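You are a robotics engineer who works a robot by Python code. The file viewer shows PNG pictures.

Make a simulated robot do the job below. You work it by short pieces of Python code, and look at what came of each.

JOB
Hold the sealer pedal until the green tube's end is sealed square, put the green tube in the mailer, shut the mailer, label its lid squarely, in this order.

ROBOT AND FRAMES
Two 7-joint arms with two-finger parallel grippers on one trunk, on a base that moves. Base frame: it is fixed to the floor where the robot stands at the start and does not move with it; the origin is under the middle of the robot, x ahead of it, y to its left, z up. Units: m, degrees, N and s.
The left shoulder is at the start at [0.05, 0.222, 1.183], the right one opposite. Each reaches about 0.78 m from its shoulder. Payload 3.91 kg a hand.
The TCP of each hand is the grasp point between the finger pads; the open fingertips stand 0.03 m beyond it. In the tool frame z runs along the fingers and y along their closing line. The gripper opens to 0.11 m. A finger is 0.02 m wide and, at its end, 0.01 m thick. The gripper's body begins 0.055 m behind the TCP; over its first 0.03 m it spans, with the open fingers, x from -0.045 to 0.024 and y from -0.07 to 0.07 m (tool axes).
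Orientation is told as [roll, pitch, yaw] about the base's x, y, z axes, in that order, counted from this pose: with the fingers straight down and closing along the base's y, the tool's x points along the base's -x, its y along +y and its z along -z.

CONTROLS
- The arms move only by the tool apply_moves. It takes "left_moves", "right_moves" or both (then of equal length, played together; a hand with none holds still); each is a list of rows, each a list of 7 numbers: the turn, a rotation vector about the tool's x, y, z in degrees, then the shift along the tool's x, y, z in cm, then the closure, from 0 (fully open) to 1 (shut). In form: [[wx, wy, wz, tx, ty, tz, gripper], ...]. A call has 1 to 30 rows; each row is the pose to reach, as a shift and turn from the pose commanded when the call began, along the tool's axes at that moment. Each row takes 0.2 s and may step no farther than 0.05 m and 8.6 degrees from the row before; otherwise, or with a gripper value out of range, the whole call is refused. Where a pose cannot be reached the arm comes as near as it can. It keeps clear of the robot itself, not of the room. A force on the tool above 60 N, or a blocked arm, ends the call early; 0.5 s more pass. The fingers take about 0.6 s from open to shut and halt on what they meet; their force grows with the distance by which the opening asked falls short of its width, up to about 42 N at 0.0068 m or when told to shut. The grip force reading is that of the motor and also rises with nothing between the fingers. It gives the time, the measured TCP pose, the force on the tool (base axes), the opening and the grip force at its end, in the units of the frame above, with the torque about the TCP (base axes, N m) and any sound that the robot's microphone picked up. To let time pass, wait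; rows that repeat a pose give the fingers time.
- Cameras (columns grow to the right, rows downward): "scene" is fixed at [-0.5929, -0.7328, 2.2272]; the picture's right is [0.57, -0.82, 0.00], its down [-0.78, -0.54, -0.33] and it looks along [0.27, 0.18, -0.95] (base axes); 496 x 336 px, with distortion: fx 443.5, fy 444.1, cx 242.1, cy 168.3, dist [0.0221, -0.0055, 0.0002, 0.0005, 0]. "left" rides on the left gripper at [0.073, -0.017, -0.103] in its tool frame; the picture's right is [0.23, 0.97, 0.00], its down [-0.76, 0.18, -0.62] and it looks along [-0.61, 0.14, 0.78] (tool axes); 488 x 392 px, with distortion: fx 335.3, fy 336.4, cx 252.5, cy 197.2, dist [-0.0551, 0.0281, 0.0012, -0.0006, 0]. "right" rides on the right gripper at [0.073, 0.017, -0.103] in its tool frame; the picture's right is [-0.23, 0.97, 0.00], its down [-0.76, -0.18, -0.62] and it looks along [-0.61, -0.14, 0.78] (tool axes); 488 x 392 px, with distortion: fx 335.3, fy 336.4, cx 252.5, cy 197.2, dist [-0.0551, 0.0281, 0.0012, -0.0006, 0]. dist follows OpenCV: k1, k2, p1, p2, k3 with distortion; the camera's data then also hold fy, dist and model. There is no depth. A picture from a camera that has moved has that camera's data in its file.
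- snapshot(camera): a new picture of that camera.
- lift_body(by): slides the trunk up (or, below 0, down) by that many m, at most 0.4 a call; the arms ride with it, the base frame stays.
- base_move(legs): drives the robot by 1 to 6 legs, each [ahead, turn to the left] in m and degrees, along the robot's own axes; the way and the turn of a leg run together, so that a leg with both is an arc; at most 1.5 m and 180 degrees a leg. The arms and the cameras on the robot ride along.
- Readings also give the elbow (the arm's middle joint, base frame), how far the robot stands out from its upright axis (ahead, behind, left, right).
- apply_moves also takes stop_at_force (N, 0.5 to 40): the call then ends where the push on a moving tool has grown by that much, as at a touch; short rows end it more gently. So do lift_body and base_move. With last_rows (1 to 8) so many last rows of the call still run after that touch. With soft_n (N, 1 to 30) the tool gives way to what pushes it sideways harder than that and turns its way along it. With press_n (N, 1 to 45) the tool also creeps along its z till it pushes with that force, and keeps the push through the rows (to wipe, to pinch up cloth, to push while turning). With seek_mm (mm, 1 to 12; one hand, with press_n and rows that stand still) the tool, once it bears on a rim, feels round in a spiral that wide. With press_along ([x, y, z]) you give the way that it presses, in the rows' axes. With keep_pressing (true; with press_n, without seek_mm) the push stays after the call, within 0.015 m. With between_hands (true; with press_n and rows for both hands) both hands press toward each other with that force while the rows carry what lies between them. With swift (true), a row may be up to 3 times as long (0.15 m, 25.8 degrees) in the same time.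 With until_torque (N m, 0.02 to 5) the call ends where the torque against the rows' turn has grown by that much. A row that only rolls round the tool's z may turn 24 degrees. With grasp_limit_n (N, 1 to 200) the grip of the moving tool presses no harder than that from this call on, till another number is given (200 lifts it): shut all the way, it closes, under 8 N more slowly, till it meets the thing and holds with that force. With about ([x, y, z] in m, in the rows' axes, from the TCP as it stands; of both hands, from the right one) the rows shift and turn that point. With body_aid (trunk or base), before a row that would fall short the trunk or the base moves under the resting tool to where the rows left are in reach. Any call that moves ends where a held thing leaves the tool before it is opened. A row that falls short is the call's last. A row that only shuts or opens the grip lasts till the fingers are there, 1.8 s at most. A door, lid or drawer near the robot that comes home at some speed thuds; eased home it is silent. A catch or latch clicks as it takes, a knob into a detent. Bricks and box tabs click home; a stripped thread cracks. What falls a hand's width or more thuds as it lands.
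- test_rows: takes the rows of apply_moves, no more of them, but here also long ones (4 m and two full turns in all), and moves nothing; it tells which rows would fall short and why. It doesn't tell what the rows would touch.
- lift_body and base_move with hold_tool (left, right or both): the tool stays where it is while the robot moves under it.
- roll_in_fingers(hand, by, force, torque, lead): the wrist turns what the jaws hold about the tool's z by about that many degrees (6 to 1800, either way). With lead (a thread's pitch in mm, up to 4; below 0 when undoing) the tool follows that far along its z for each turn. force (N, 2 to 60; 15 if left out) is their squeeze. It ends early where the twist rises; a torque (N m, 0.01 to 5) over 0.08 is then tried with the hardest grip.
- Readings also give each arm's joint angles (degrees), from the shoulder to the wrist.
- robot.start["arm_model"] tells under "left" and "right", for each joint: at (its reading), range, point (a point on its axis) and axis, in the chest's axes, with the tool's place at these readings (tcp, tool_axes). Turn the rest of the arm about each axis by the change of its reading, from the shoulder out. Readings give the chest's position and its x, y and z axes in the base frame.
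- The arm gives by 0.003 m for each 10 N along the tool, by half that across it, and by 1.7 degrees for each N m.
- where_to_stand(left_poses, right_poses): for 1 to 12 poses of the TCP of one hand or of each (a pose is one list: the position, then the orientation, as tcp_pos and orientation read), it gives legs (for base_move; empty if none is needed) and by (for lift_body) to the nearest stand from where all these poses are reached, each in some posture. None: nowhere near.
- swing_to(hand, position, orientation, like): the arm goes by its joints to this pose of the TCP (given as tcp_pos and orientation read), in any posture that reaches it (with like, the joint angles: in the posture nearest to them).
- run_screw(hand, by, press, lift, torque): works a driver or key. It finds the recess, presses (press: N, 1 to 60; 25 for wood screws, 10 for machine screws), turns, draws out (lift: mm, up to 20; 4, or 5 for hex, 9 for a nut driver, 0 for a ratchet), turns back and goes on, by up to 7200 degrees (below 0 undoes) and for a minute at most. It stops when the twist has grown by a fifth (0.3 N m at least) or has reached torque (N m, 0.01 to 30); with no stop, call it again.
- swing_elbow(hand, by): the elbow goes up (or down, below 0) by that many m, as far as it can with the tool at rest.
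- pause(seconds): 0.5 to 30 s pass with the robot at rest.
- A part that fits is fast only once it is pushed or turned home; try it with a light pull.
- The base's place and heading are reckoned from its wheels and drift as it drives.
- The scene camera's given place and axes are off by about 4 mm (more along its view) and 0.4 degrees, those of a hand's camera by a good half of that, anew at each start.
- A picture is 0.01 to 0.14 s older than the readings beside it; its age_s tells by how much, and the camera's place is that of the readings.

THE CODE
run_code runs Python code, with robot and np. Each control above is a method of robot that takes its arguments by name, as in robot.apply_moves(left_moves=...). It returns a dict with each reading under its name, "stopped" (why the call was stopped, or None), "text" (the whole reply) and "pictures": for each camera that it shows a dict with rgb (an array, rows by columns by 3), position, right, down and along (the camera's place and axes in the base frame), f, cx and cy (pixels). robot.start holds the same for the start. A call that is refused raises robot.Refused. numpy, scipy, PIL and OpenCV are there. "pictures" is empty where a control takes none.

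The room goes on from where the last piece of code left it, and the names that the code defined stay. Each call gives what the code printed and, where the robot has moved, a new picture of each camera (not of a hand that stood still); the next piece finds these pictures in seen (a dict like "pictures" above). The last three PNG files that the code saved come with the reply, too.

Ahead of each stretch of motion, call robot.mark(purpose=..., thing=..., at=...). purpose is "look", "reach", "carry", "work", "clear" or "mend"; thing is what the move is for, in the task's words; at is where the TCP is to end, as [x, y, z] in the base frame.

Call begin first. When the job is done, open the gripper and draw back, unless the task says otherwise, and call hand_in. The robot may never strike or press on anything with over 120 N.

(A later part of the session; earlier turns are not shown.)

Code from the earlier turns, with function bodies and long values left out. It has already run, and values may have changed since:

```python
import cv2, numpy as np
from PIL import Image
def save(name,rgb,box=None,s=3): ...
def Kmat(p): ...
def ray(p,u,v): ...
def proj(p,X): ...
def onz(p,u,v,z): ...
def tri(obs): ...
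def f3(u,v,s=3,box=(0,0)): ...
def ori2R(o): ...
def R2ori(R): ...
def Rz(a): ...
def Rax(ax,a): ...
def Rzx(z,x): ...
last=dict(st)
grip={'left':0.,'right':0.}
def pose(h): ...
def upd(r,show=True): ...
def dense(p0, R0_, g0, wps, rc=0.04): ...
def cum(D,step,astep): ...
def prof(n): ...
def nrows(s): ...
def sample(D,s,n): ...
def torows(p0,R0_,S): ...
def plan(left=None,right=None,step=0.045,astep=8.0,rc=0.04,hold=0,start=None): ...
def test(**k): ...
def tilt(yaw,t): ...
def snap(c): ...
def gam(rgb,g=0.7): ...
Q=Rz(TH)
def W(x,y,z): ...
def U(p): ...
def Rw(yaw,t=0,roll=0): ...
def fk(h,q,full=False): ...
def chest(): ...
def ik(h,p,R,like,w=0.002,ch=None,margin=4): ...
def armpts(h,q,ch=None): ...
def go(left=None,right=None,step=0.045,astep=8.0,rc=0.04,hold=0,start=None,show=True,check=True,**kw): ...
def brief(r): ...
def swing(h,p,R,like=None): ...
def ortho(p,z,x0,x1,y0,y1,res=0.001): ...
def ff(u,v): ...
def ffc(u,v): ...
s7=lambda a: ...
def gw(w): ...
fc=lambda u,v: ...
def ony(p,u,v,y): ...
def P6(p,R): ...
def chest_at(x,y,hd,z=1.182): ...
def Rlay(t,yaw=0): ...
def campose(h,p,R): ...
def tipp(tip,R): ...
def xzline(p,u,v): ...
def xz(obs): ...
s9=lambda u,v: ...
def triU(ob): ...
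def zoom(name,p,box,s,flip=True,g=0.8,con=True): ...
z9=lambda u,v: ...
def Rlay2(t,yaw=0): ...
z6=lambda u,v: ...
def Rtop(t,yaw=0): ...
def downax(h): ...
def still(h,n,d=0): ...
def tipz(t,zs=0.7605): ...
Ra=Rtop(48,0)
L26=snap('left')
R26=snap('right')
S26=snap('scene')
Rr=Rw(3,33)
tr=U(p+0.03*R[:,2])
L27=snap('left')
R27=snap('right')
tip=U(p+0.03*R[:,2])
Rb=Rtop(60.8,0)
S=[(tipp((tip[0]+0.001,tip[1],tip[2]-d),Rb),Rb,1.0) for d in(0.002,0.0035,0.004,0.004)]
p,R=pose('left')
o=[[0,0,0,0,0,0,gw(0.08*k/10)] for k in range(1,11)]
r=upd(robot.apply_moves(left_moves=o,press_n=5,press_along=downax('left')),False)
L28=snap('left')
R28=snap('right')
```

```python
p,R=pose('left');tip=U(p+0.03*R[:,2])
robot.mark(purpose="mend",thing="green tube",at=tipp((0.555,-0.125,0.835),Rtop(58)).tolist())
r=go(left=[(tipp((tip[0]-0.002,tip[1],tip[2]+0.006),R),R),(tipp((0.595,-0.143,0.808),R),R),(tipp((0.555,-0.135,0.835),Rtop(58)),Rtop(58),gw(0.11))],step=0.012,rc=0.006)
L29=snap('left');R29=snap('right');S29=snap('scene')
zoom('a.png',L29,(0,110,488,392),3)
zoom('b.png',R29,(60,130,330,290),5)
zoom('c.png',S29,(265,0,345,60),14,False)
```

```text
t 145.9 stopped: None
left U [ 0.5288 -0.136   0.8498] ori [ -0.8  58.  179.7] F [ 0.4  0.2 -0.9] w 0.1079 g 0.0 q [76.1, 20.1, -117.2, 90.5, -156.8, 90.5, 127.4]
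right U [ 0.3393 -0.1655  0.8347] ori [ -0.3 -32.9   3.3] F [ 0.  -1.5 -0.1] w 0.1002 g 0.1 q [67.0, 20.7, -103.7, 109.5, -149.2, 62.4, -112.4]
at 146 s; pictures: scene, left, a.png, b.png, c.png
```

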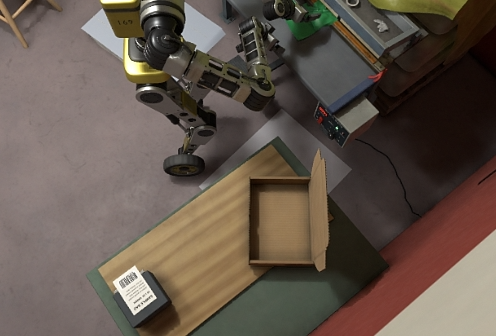

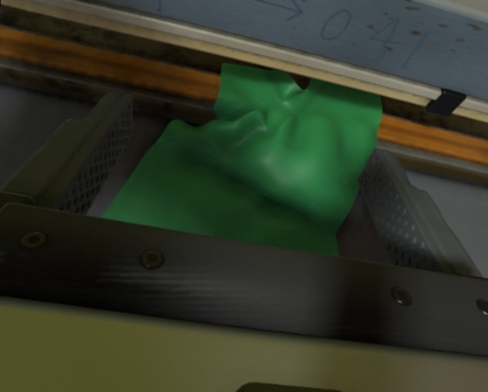

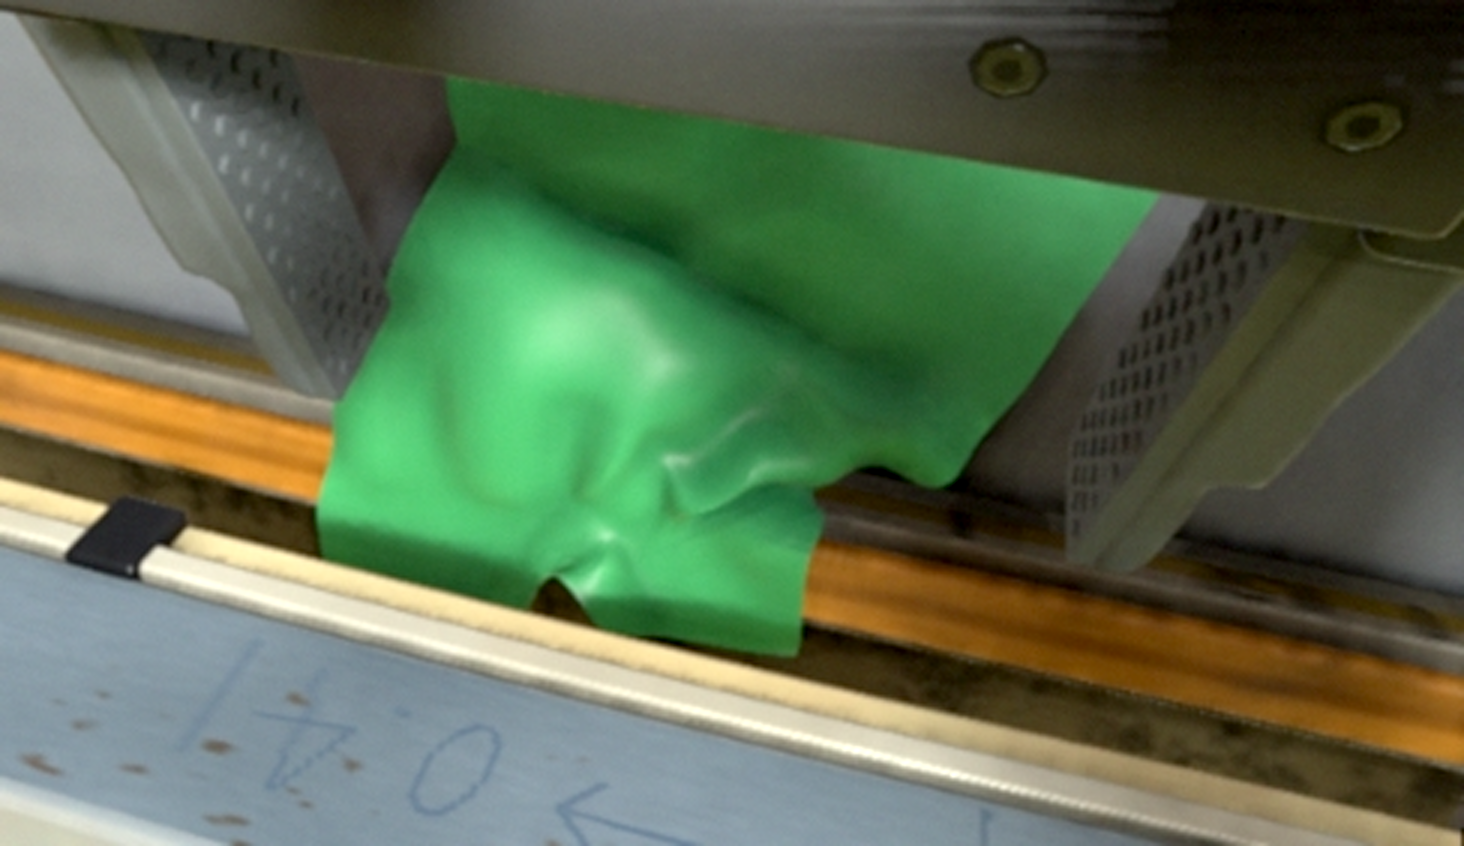

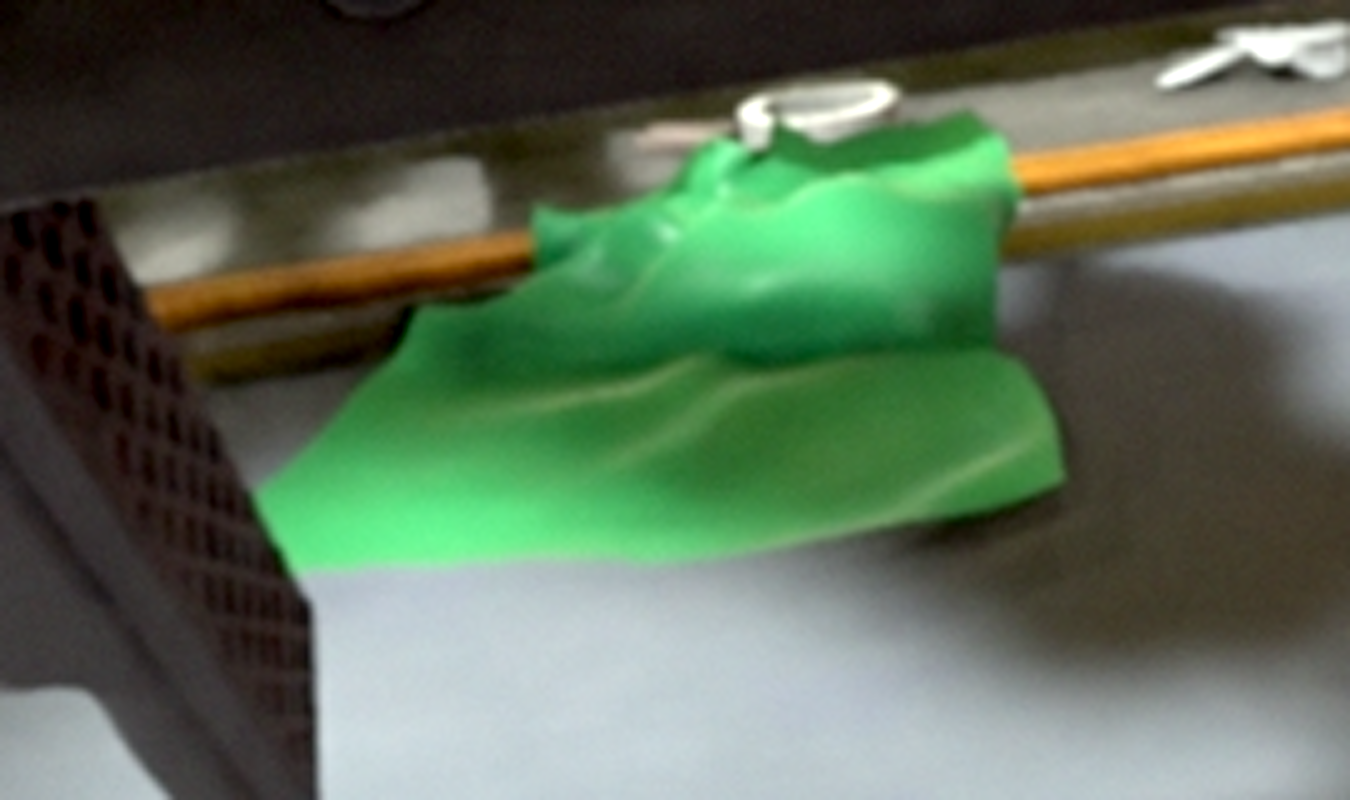

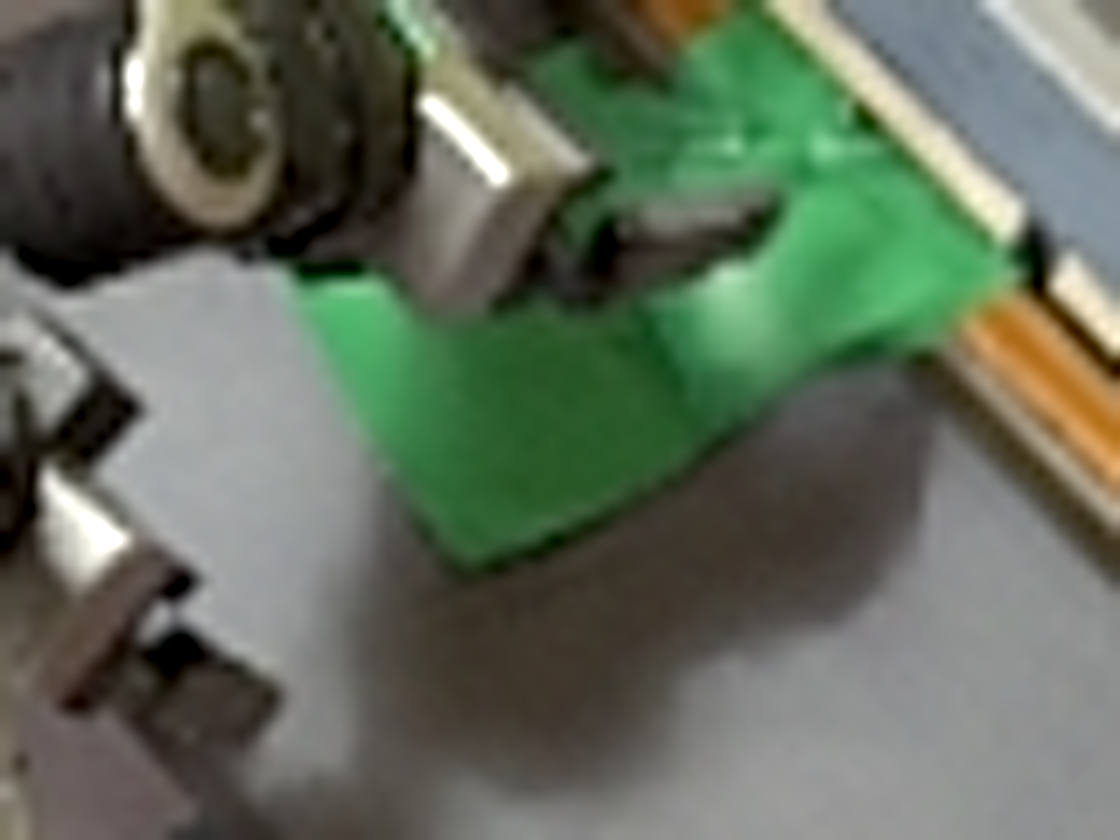

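```python
z5=lambda u,v,b=(60,130),s=5:(487-((u+.5)/s-.5+b[0]),391-((v+.5)/s-.5+b[1]))
print('B',triU([(L29,*fc(800,657)),(R29,*z5(537,205))]),'P',triU([(L29,*fc(950,485)),(R29,*z5(418,307))]))
for n,a in dict(A=(322,555),pl=(555,580),B=(800,657),N=(812,490),P=(950,485),side=(1160,195),sideR=(450,90)).items(): print(n,U(onz(L29,*fc(*a),0.783)),U(onz(L29,*fc(*a),0.765)))
print('near -y',triU([(R29,*z5(1065,482)),(S29,*f3(472,575,14,(265,0)))]),U(onz(R29,*z5(300,572),0.763)))
Image.fromarray(np.hstack([gam(ortho(x,0.78,0.44,0.68,-0.27,-0.03,0.0004),0.6) for x in(L29,S29)])).save('c.png')
print(last['left_torque'],last['left_ft_force'])
```

```text
B (array([ 0.6366, -0.1138,  0.7823]), 0.0007) P (array([ 0.5902, -0.0888,  0.7744]), 0.0003)
A [ 0.6395 -0.2292  0.783 ] [ 0.6553 -0.2399  0.765 ]
pl [ 0.6305 -0.1708  0.783 ] [ 0.6454 -0.1758  0.765 ]
B [ 0.6359 -0.1131  0.783 ] [ 0.6513 -0.1125  0.765 ]
N [ 0.5929 -0.1175  0.783 ] [ 0.6042 -0.1173  0.765 ]
P [ 0.5852 -0.0905  0.783 ] [ 0.5957 -0.0876  0.765 ]
side [ 0.5195 -0.0669  0.783 ] [ 0.5235 -0.0616  0.765 ]
sideR [ 0.5221 -0.2005  0.783 ] [ 0.5263 -0.2084  0.765 ]
near -y (array([ 0.4519, -0.203 ,  0.7719]), 0.0005) [ 0.4841 -0.0788  0.763 ]
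[0.0, 0.02, 0.02] [0.5, 0.1, -0.9]
at 146 s; pictures: c.png
```

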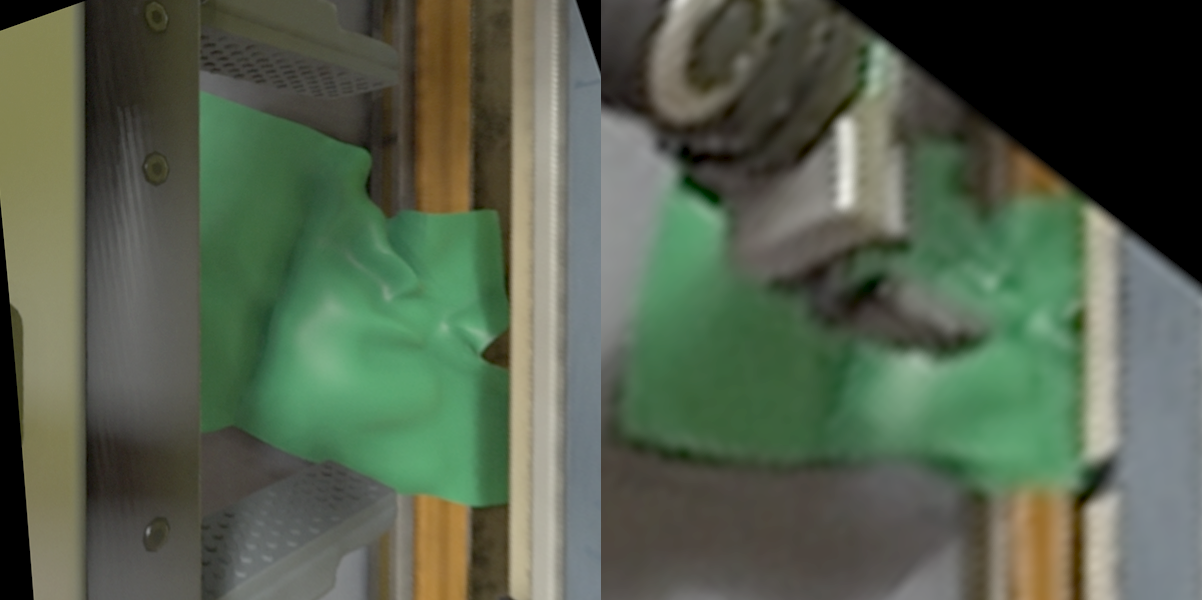

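```python
Rb=Rtop(60,0)
robot.mark(purpose="mend",thing="green tube",at=tipp((0.624,-0.170,0.789),Rb).tolist())
r=go(left=[(tipp((0.585,-0.168,0.818),Rb),Rb,gw(0.044)),(tipp((0.620,-0.170,0.797),Rb),Rb,gw(0.044)),(tipp((0.624,-0.170,0.793),Rb),Rb,gw(0.044))],step=0.008,rc=0.006,show=False)
p,R=pose('left');tip=U(p+0.03*R[:,2]);print(tip,(Q.T@R)[:,1])
S=[(tipp((0.624,-0.170,z),Rb),Rb,grip['left']) for z in(0.790,0.788,0.787,0.7865,0.7865)]
r=upd(robot.apply_moves(left_moves=torows(p,R,S),press_n=14,press_along=downax('left'),keep_pressing=True),False);brief(r)
p,R=pose('left');print(U(p+0.03*R[:,2]),(Q.T@R)[:,1],'torque',U(r['left_torque']))
L30=snap('left');zoom('a.png',L30,(0,110,488,392),3)
```

```text
[ 0.6258 -0.17    0.7923] [ 0.0025 -1.      0.0027]
t 150.4 stopped: None
left U [ 0.5982 -0.1702  0.8015] ori [  0.   61.6 179.6] F [-1.2  1.2 13.7] w 0.0438 g 0.2 q [69.2, 10.6, -118.6, 60.0, -160.2, 73.2, 124.2]
right U [ 0.3378 -0.1662  0.8349] ori [ -0.3 -32.9   3.3] F [ 0.1  0.4 -0.2] w 0.1002 g 0.1 q [66.7, 20.6, -103.9, 109.2, -149.5, 62.1, -112.4]
[ 0.6246 -0.1704  0.7872] [-0.007 -1.     0.   ] torque [ 0.1203 -0.2765  0.02  ]
at 150 s; pictures: scene, left, a.png
```

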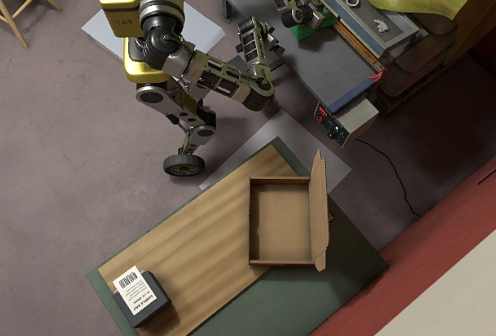

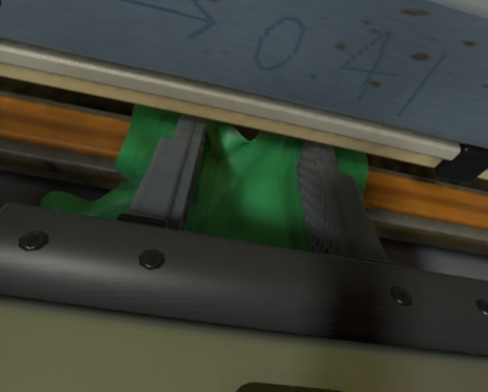

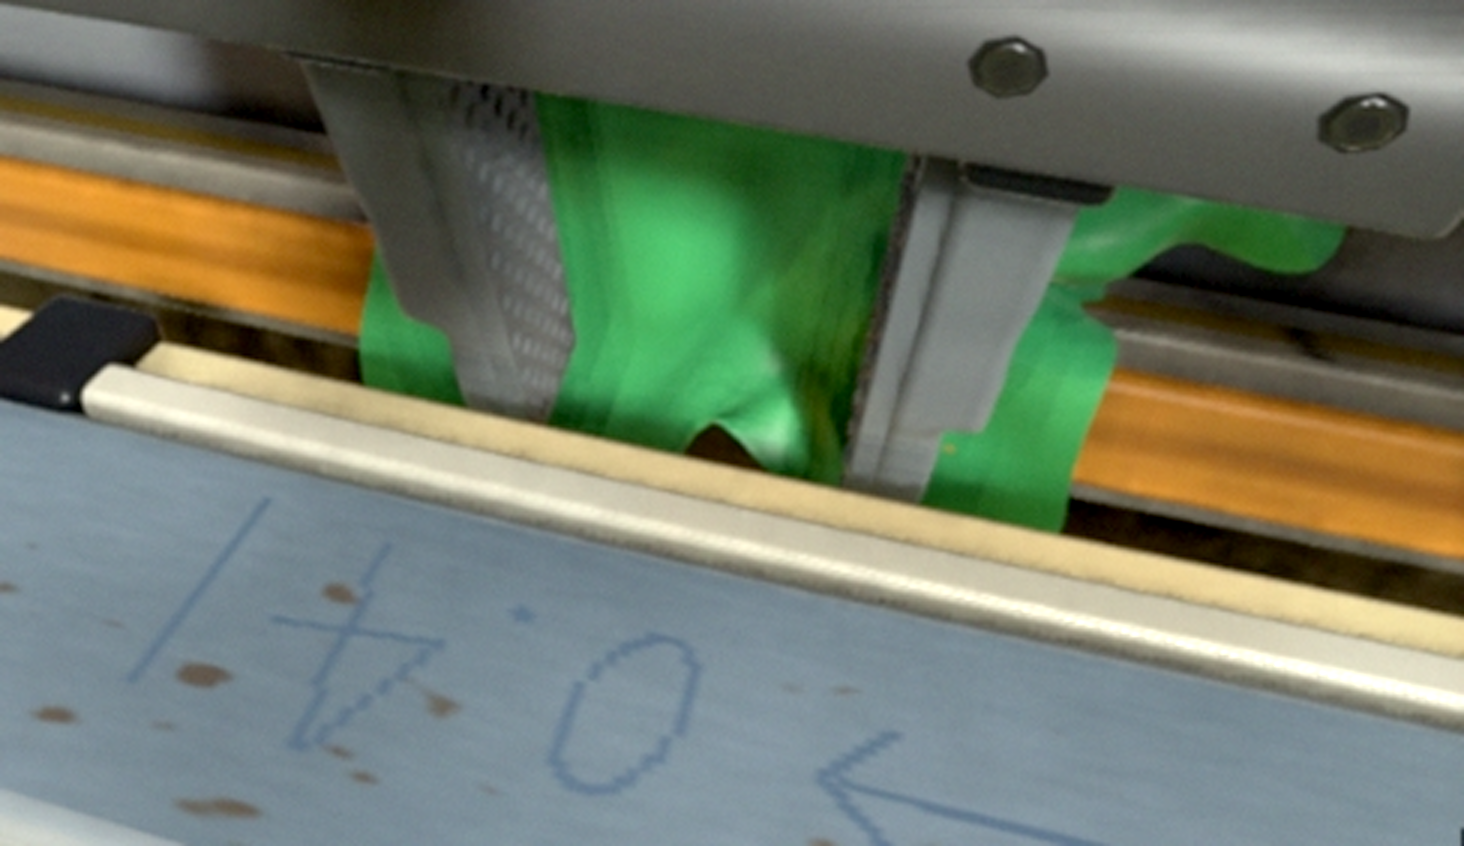

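```python
robot.mark(purpose="mend",thing="green tube",at=tipp((0.624,-0.136,0.787),Rb).tolist())
R=pose('left')[1];v=R.T@W(0,0.034,0)*100
o=[[0,0,0,*map(float,v*k/10),gw(0.044+0.046*k/10)] for k in range(1,11)]
r=upd(robot.apply_moves(left_moves=o,press_n=14,press_along=downax('left'),keep_pressing=True),False);grip['left']=gw(0.09);brief(r)
p,R=pose('left');print(U(p+0.03*R[:,2]),(Q.T@R)[:,1],'torque',U(r['left_torque']))
L31=snap('left');R31=snap('right');zoom('a.png',L31,(0,110,488,392),3);zoom('b.png',R31,(60,130,330,290),5)
```

```text
t 152.8 stopped: None
left U [ 0.5988 -0.139   0.8031] ori [  0.1  61.5 179.3] F [-0.7 -2.6 13.8] w 0.0888 g 0.1 q [70.3, 16.9, -119.6, 69.0, -162.6, 75.0, 126.6]
right U [ 0.338  -0.1665  0.8351] ori [ -0.3 -32.9   3.3] F [-1.2  0.  -0.6] w 0.1002 g 0.2 q [66.8, 20.6, -103.8, 109.3, -149.5, 62.2, -112.4]
[ 0.6251 -0.1394  0.7888] [-0.0138 -0.9999  0.0008] torque [ 0.0288 -0.2533 -0.06  ]
at 153 s; pictures: scene, left, a.png, b.png
```

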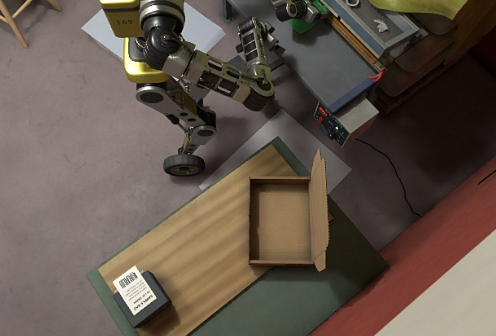

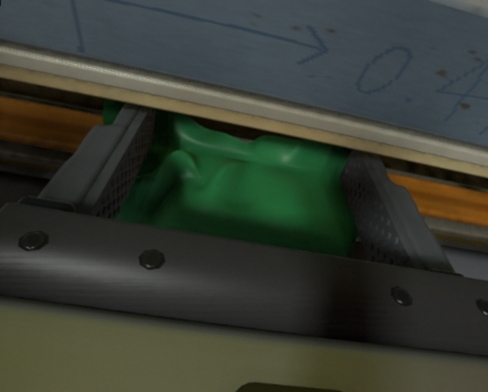

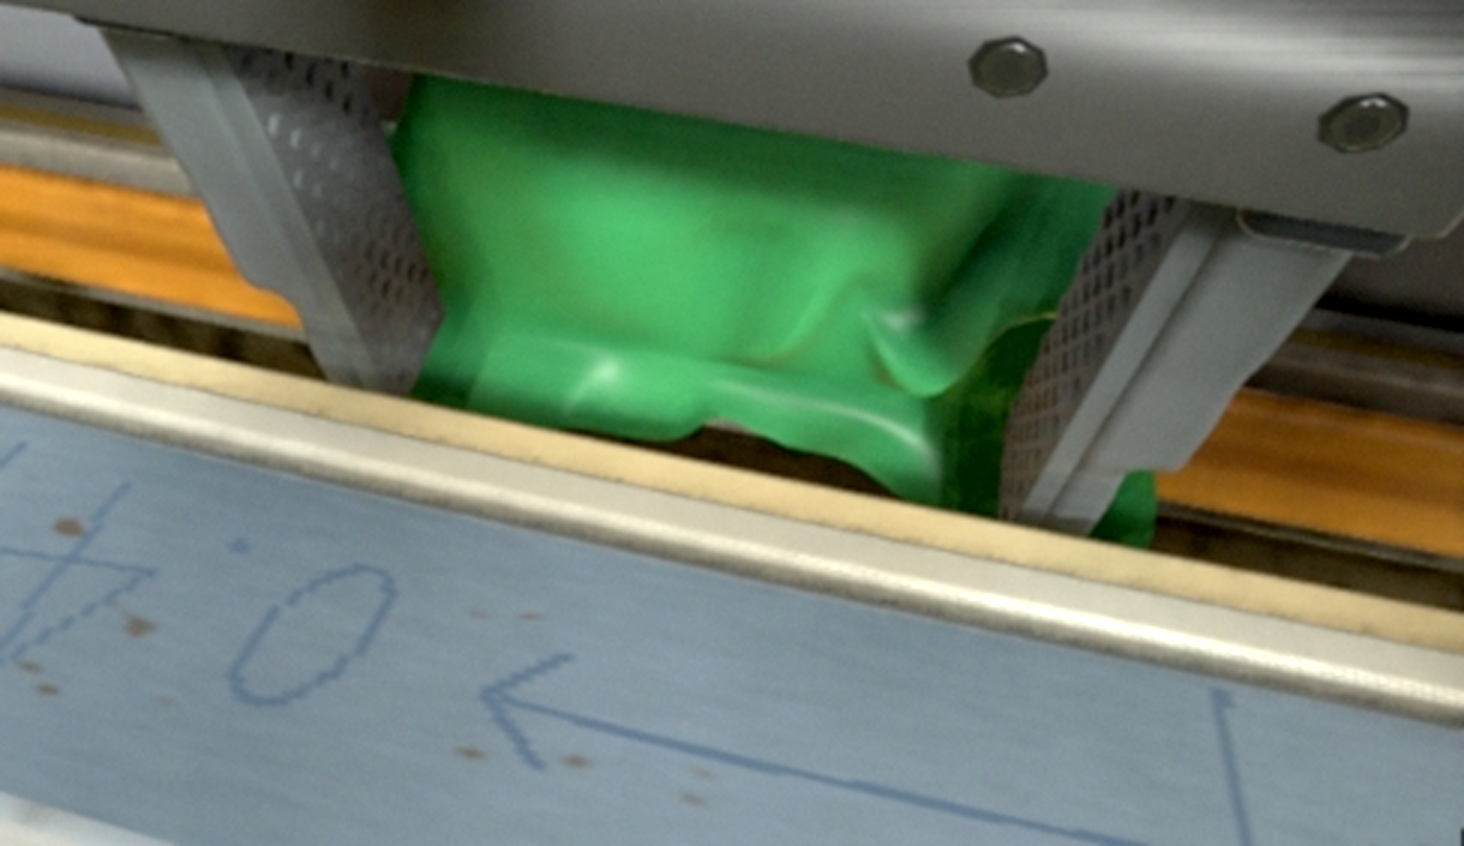

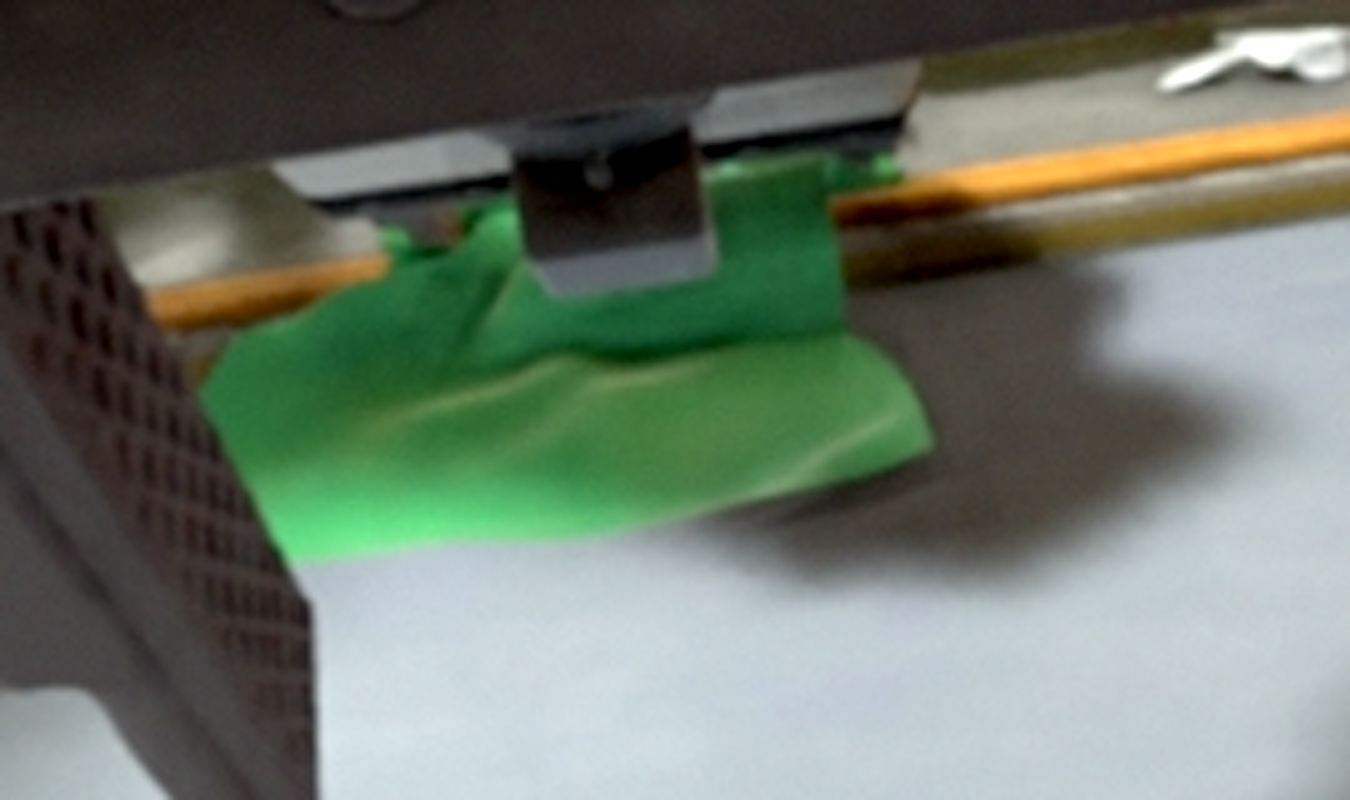

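```python
def backout(h='left',to=(0.555,-0.125,0.835),t=58):
    p,R=pose(h);tip=U(p+0.03*R[:,2])
    return go(left=[(tipp((tip[0]-0.002,tip[1],tip[2]+0.009),R),R),(tipp((0.595,tip[1]*0.7+to[1]*0.3,0.812),R),R),(tipp(to,Rtop(t)),Rtop(t),gw(0.11))],step=0.012,rc=0.006)
robot.mark(purpose="mend",thing="green tube",at=tipp((0.555,-0.135,0.835),Rtop(58)).tolist())
r=backout(to=(0.555,-0.135,0.835))
L32=snap('left');R32=snap('right');S32=snap('scene')
zoom('a.png',L32,(0,110,488,392),3)
zoom('b.png',R32,(60,130,330,290),5)
Image.fromarray(np.hstack([gam(ortho(x,0.78,0.44,0.68,-0.26,-0.02,0.0004),0.6) for x in(L32,S32)])).save('c.png')
```

```text
t 154.9 stopped: None
left U [ 0.5301 -0.1302  0.8427] ori [   0.    57.  -179.8] F [ 0.7 -0.3 -0.2] w 0.1084 g 0.0 q [74.7, 21.3, -116.2, 90.4, -157.8, 89.5, 127.1]
right U [ 0.3392 -0.166   0.8349] ori [ -0.3 -32.9   3.3] F [-0.1  1.1  1.2] w 0.1002 g 0.1 q [66.8, 20.6, -103.8, 109.3, -149.5, 62.2, -112.4]
at 155 s; pictures: scene, left, a.png, b.png, c.png
```

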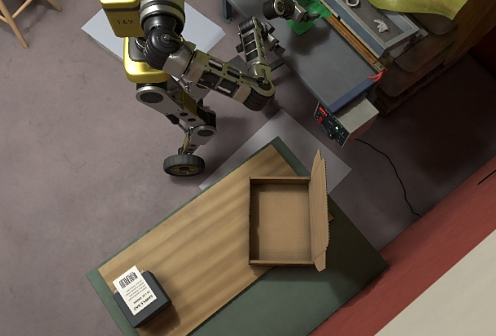

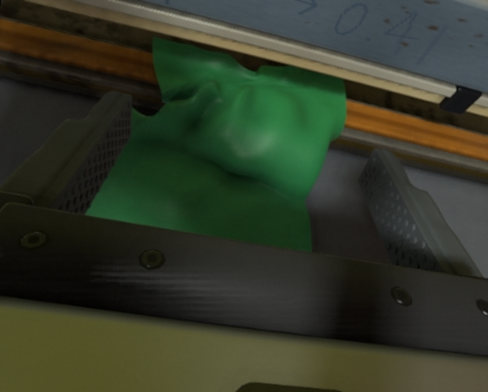

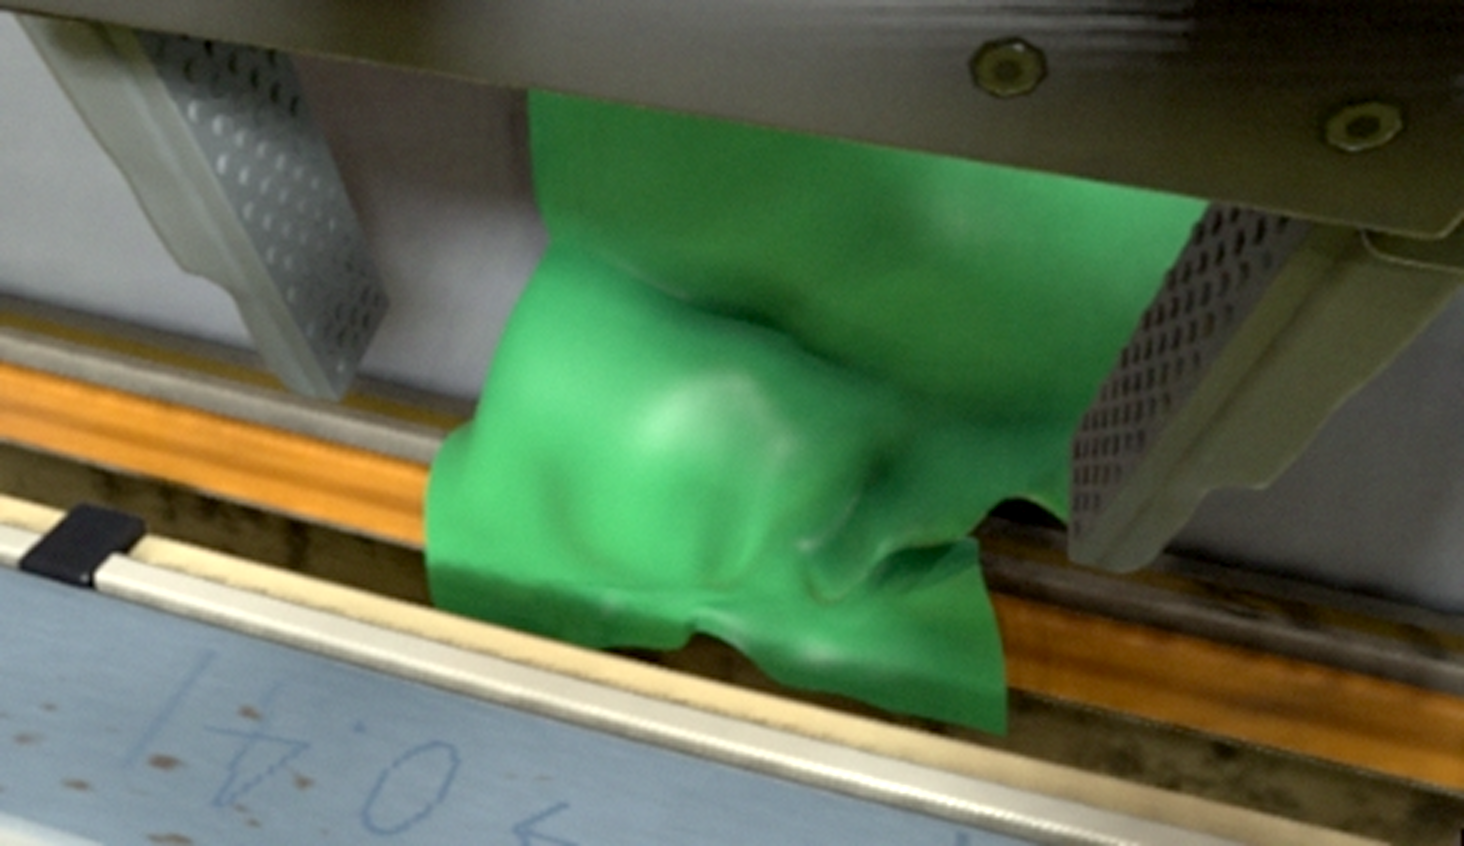

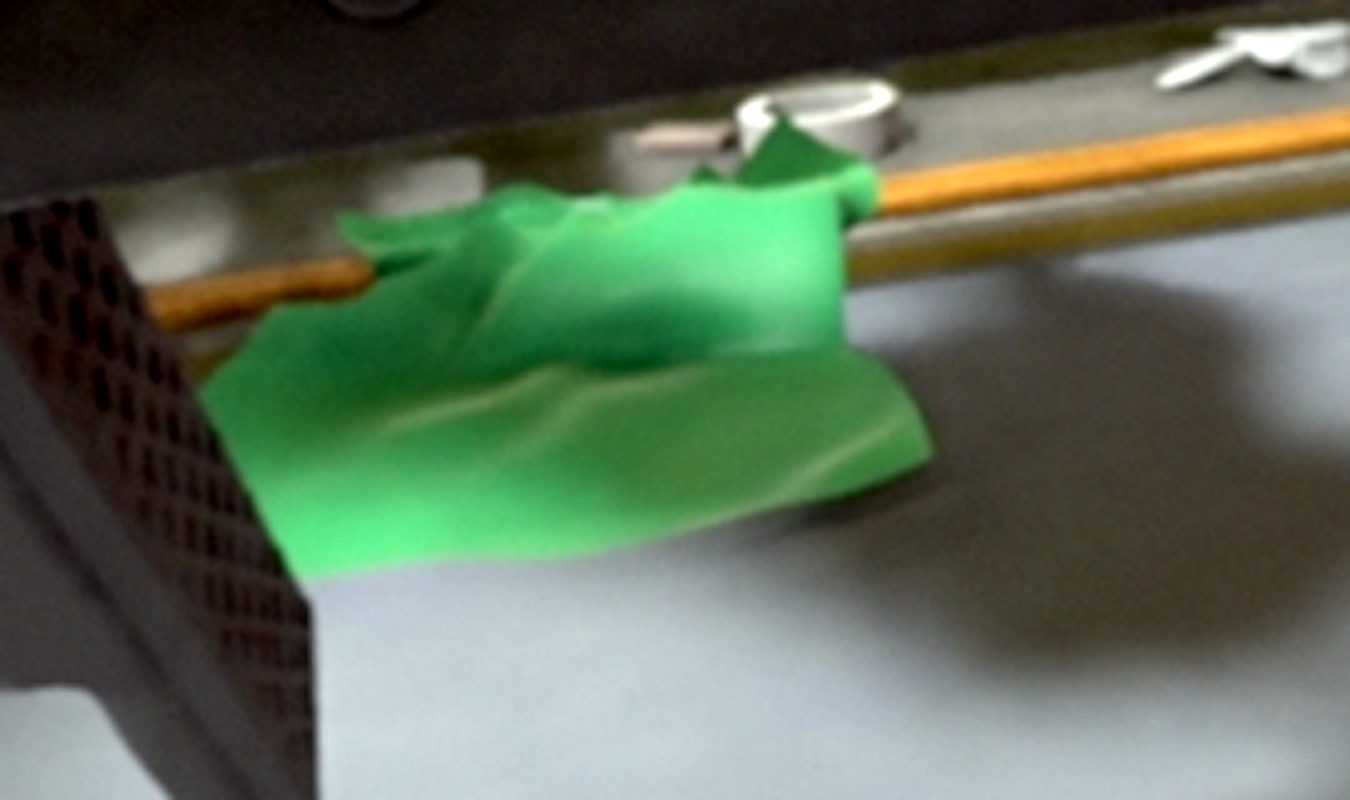

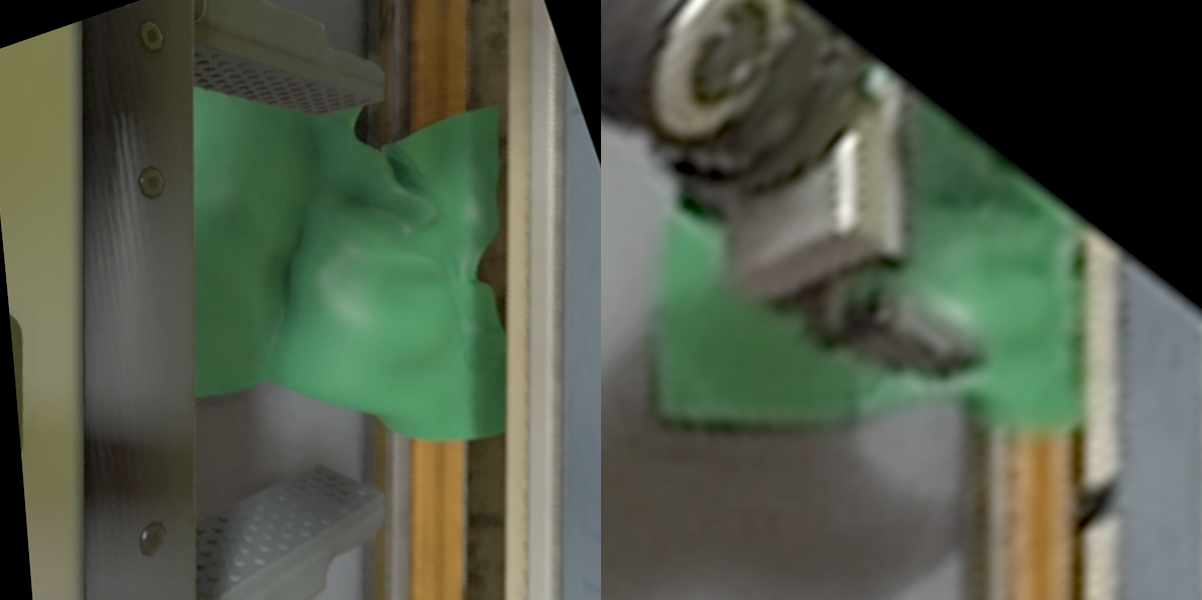

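```python
Rb=Rtop(50,0);Rr=Rw(0,38)
robot.mark(purpose="mend",thing="green tube",at=tipp((0.621,-0.130,0.787),Rb).tolist())
r=go(left=[(tipp((0.59,-0.130,0.812),Rb),Rb,gw(0.085)),(tipp((0.616,-0.130,0.7935),Rb),Rb,gw(0.085)),(tipp((0.619,-0.130,0.7915),Rb),Rb,gw(0.085))],
     right=[(tipp((0.43,-0.115,0.795),Rr),Rr,gw(0.09))],step=0.01,rc=0.006,show=False)
p,R=pose('left');tip=U(p+0.03*R[:,2]);print(tip,(Q.T@R)[:,1])
S=[(tipp((0.6195,-0.130,z),Rb),Rb,grip['left']) for z in(0.789,0.787,0.786,0.785,0.785)]
r=upd(robot.apply_moves(left_moves=torows(p,R,S),press_n=16,press_along=downax('left'),keep_pressing=True),False);brief(r)
p,R=pose('left');print(U(p+0.03*R[:,2]),(Q.T@R)[:,1],'torque',U(r['left_torque']))
L33=snap('left');R33=snap('right');zoom('a.png',L33,(0,110,488,392),3);zoom('b.png',R33,(0,110,488,392),3)
Image.fromarray(gam(ortho(R33,0.764,0.40,0.64,-0.24,0.0,0.0004),0.6)).save('c.png')
```

```text
[ 0.6169 -0.1314  0.7923] [ 0.0056 -1.      0.0011]
t 158.9 stopped: None
left U [ 0.5974 -0.1307  0.805 ] ori [ -0.1  51.  179.9] F [-2.7  1.8 17.3] w 0.0844 g 0.2 q [71.7, 21.8, -113.7, 73.0, -154.4, 71.3, 118.3]
right U [ 0.4114 -0.1157  0.8197] ori [ -0.  -37.9   0.2] F [ 0.  -0.1  1. ] w 0.0906 g 0.1 q [63.0, 5.0, -102.4, 90.6, -154.2, 59.8, -109.1]
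[ 0.6207 -0.1307  0.7861] [-0.0004 -1.     -0.0011] torque [ 0.14   -0.2071  0.09  ]
at 159 s; pictures: scene, right, left, a.png, b.png, c.png
```

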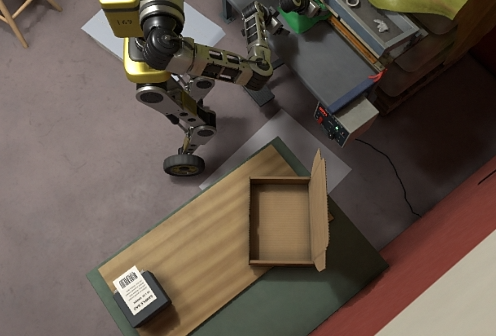

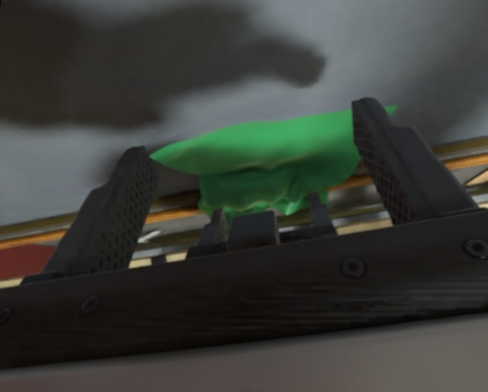

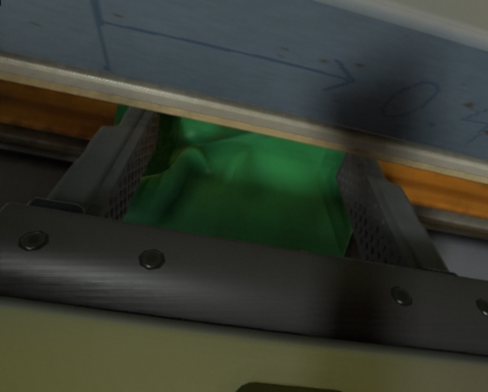

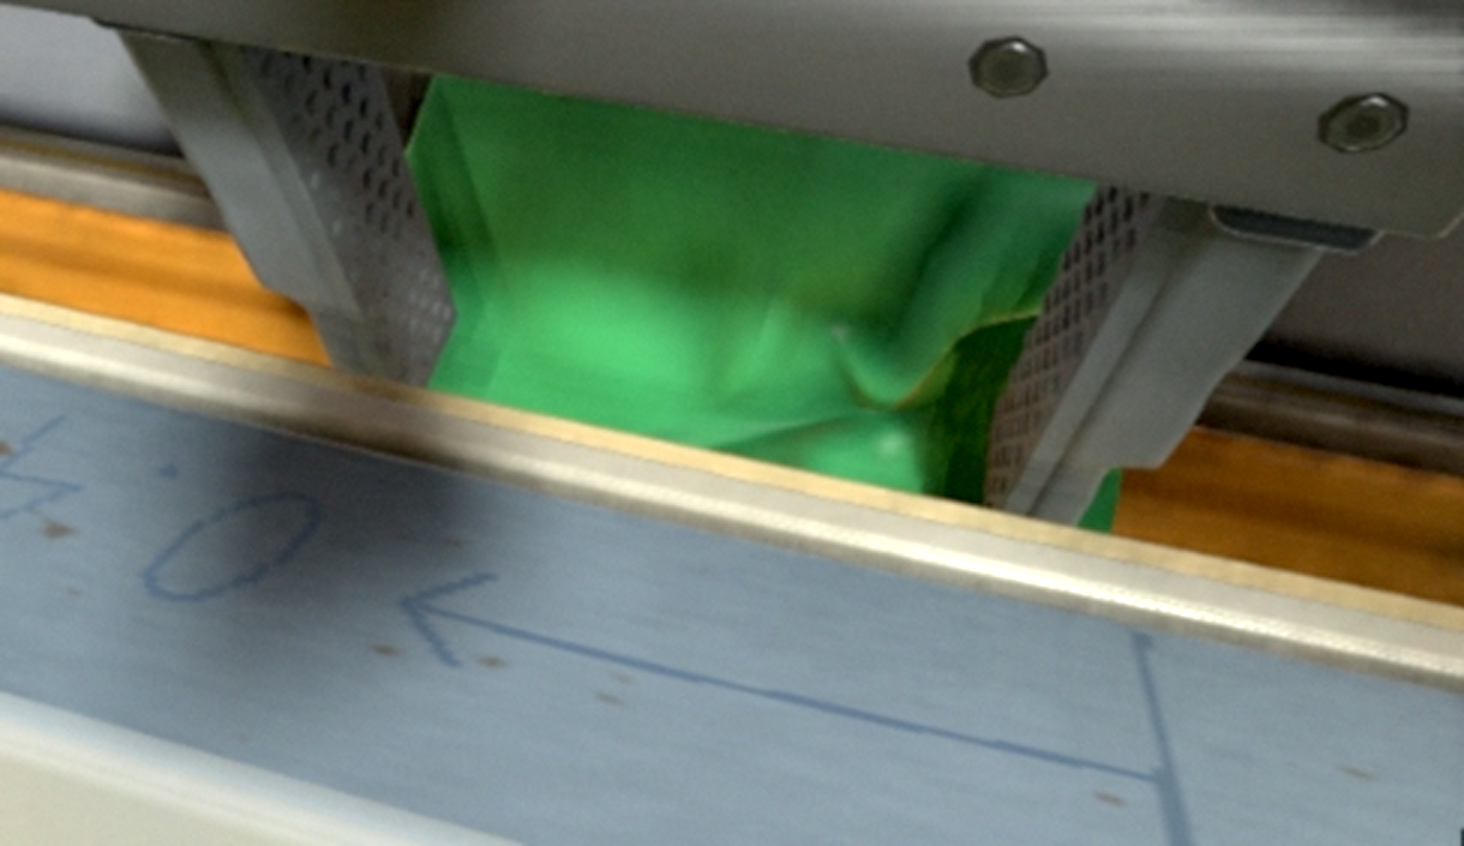

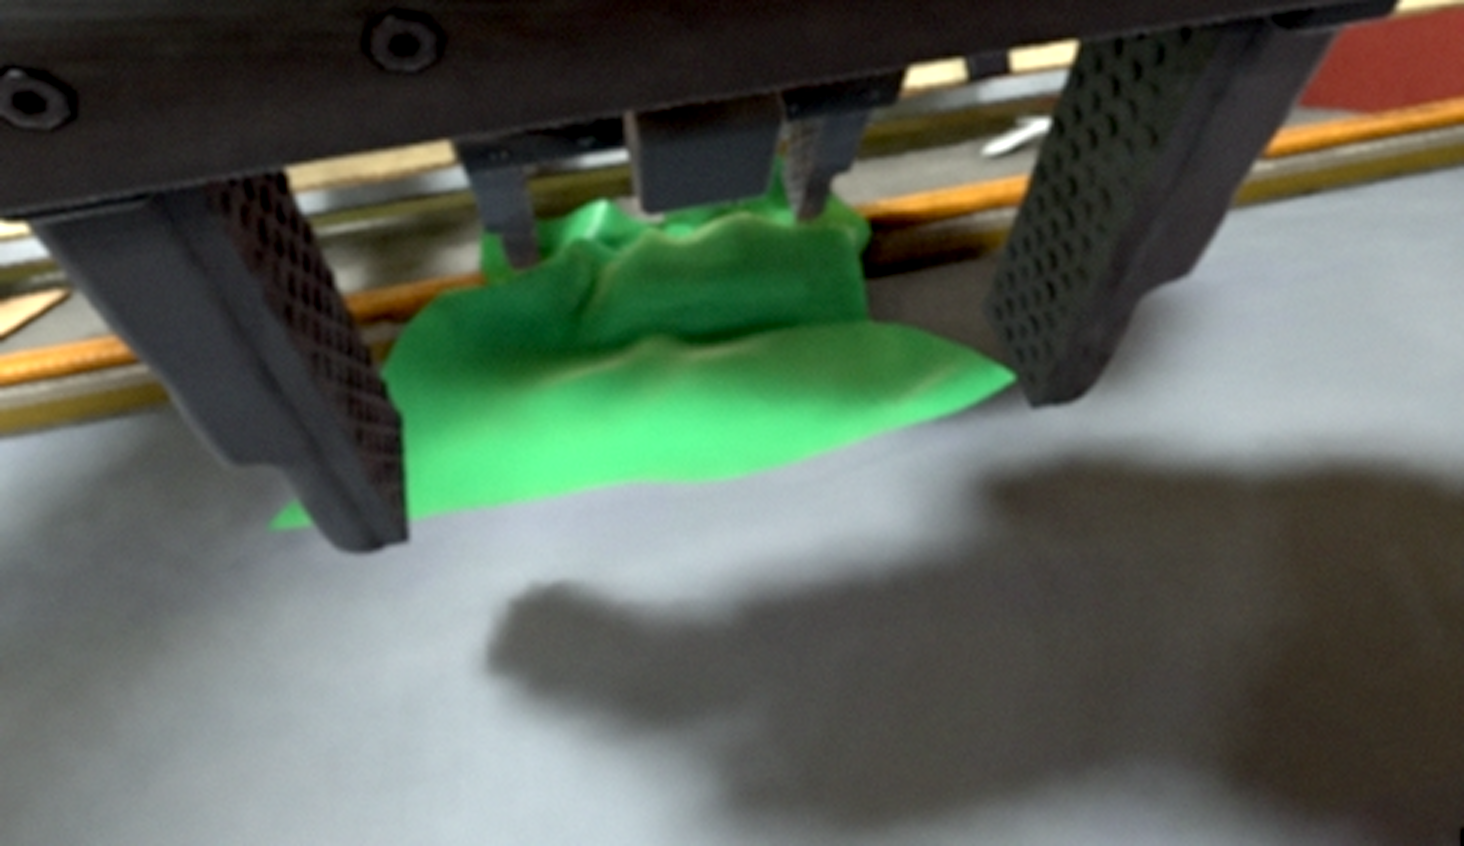

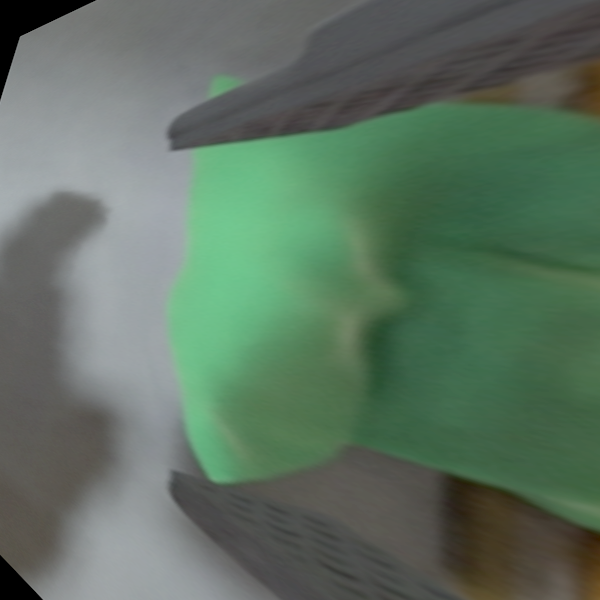

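```python
for t,x,y,yaw,ro in[(44,0.487,-0.112,0,0),(48,0.487,-0.112,0,0),(48,0.495,-0.112,0,0),(40,0.484,-0.112,0,0)]:
    Rr=Rw(yaw,t,ro);print(t,x,end=' ');test(right=[(tipp((x-0.012,y,0.79),Rr),Rr),(tipp((x,y,0.768),Rr),Rr)],step=0.01,rc=0.005)
S33=snap('scene');zoom('c.png',S33,(240,0,345,70),11,False)
```

```text
44 0.487 right hand would fall short: row 4, 5, 6, 7, 8, 9 (row 4: the arm would meet the other arm; short by 0.011 m and 1.0 degrees; the last pose is in reach with the trunk moved by 0.05 m; with body_aid the robot looks for a place from which the rows are in reach)
48 0.487 right hand would fall short: row 5 (row 5: the arm would meet the other arm; short by 0.008 m and 2.0 degrees; another posture of the arm reaches the last pose; with body_aid the robot looks for a place from which the rows are in reach)
48 0.495 right hand would fall short: row 4, 5, 6, 7, 8, 9, 10 (row 4: the arm would meet the other arm; short by 0.006 m and 1.0 degrees; another posture of the arm reaches the last pose; with body_aid the robot looks for a place from which the rows are in reach)
40 0.484 right hand would fall short: row 3, 4, 5, 6, 7, 8, 9 (row 3: the arm would meet the other arm; short by 0.005 m and 0.0 degrees; the last pose is in reach with the trunk moved by 0.05 m; with body_aid the robot looks for a place from which the rows are in reach)
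at 159 s; pictures: scene, c.png
```

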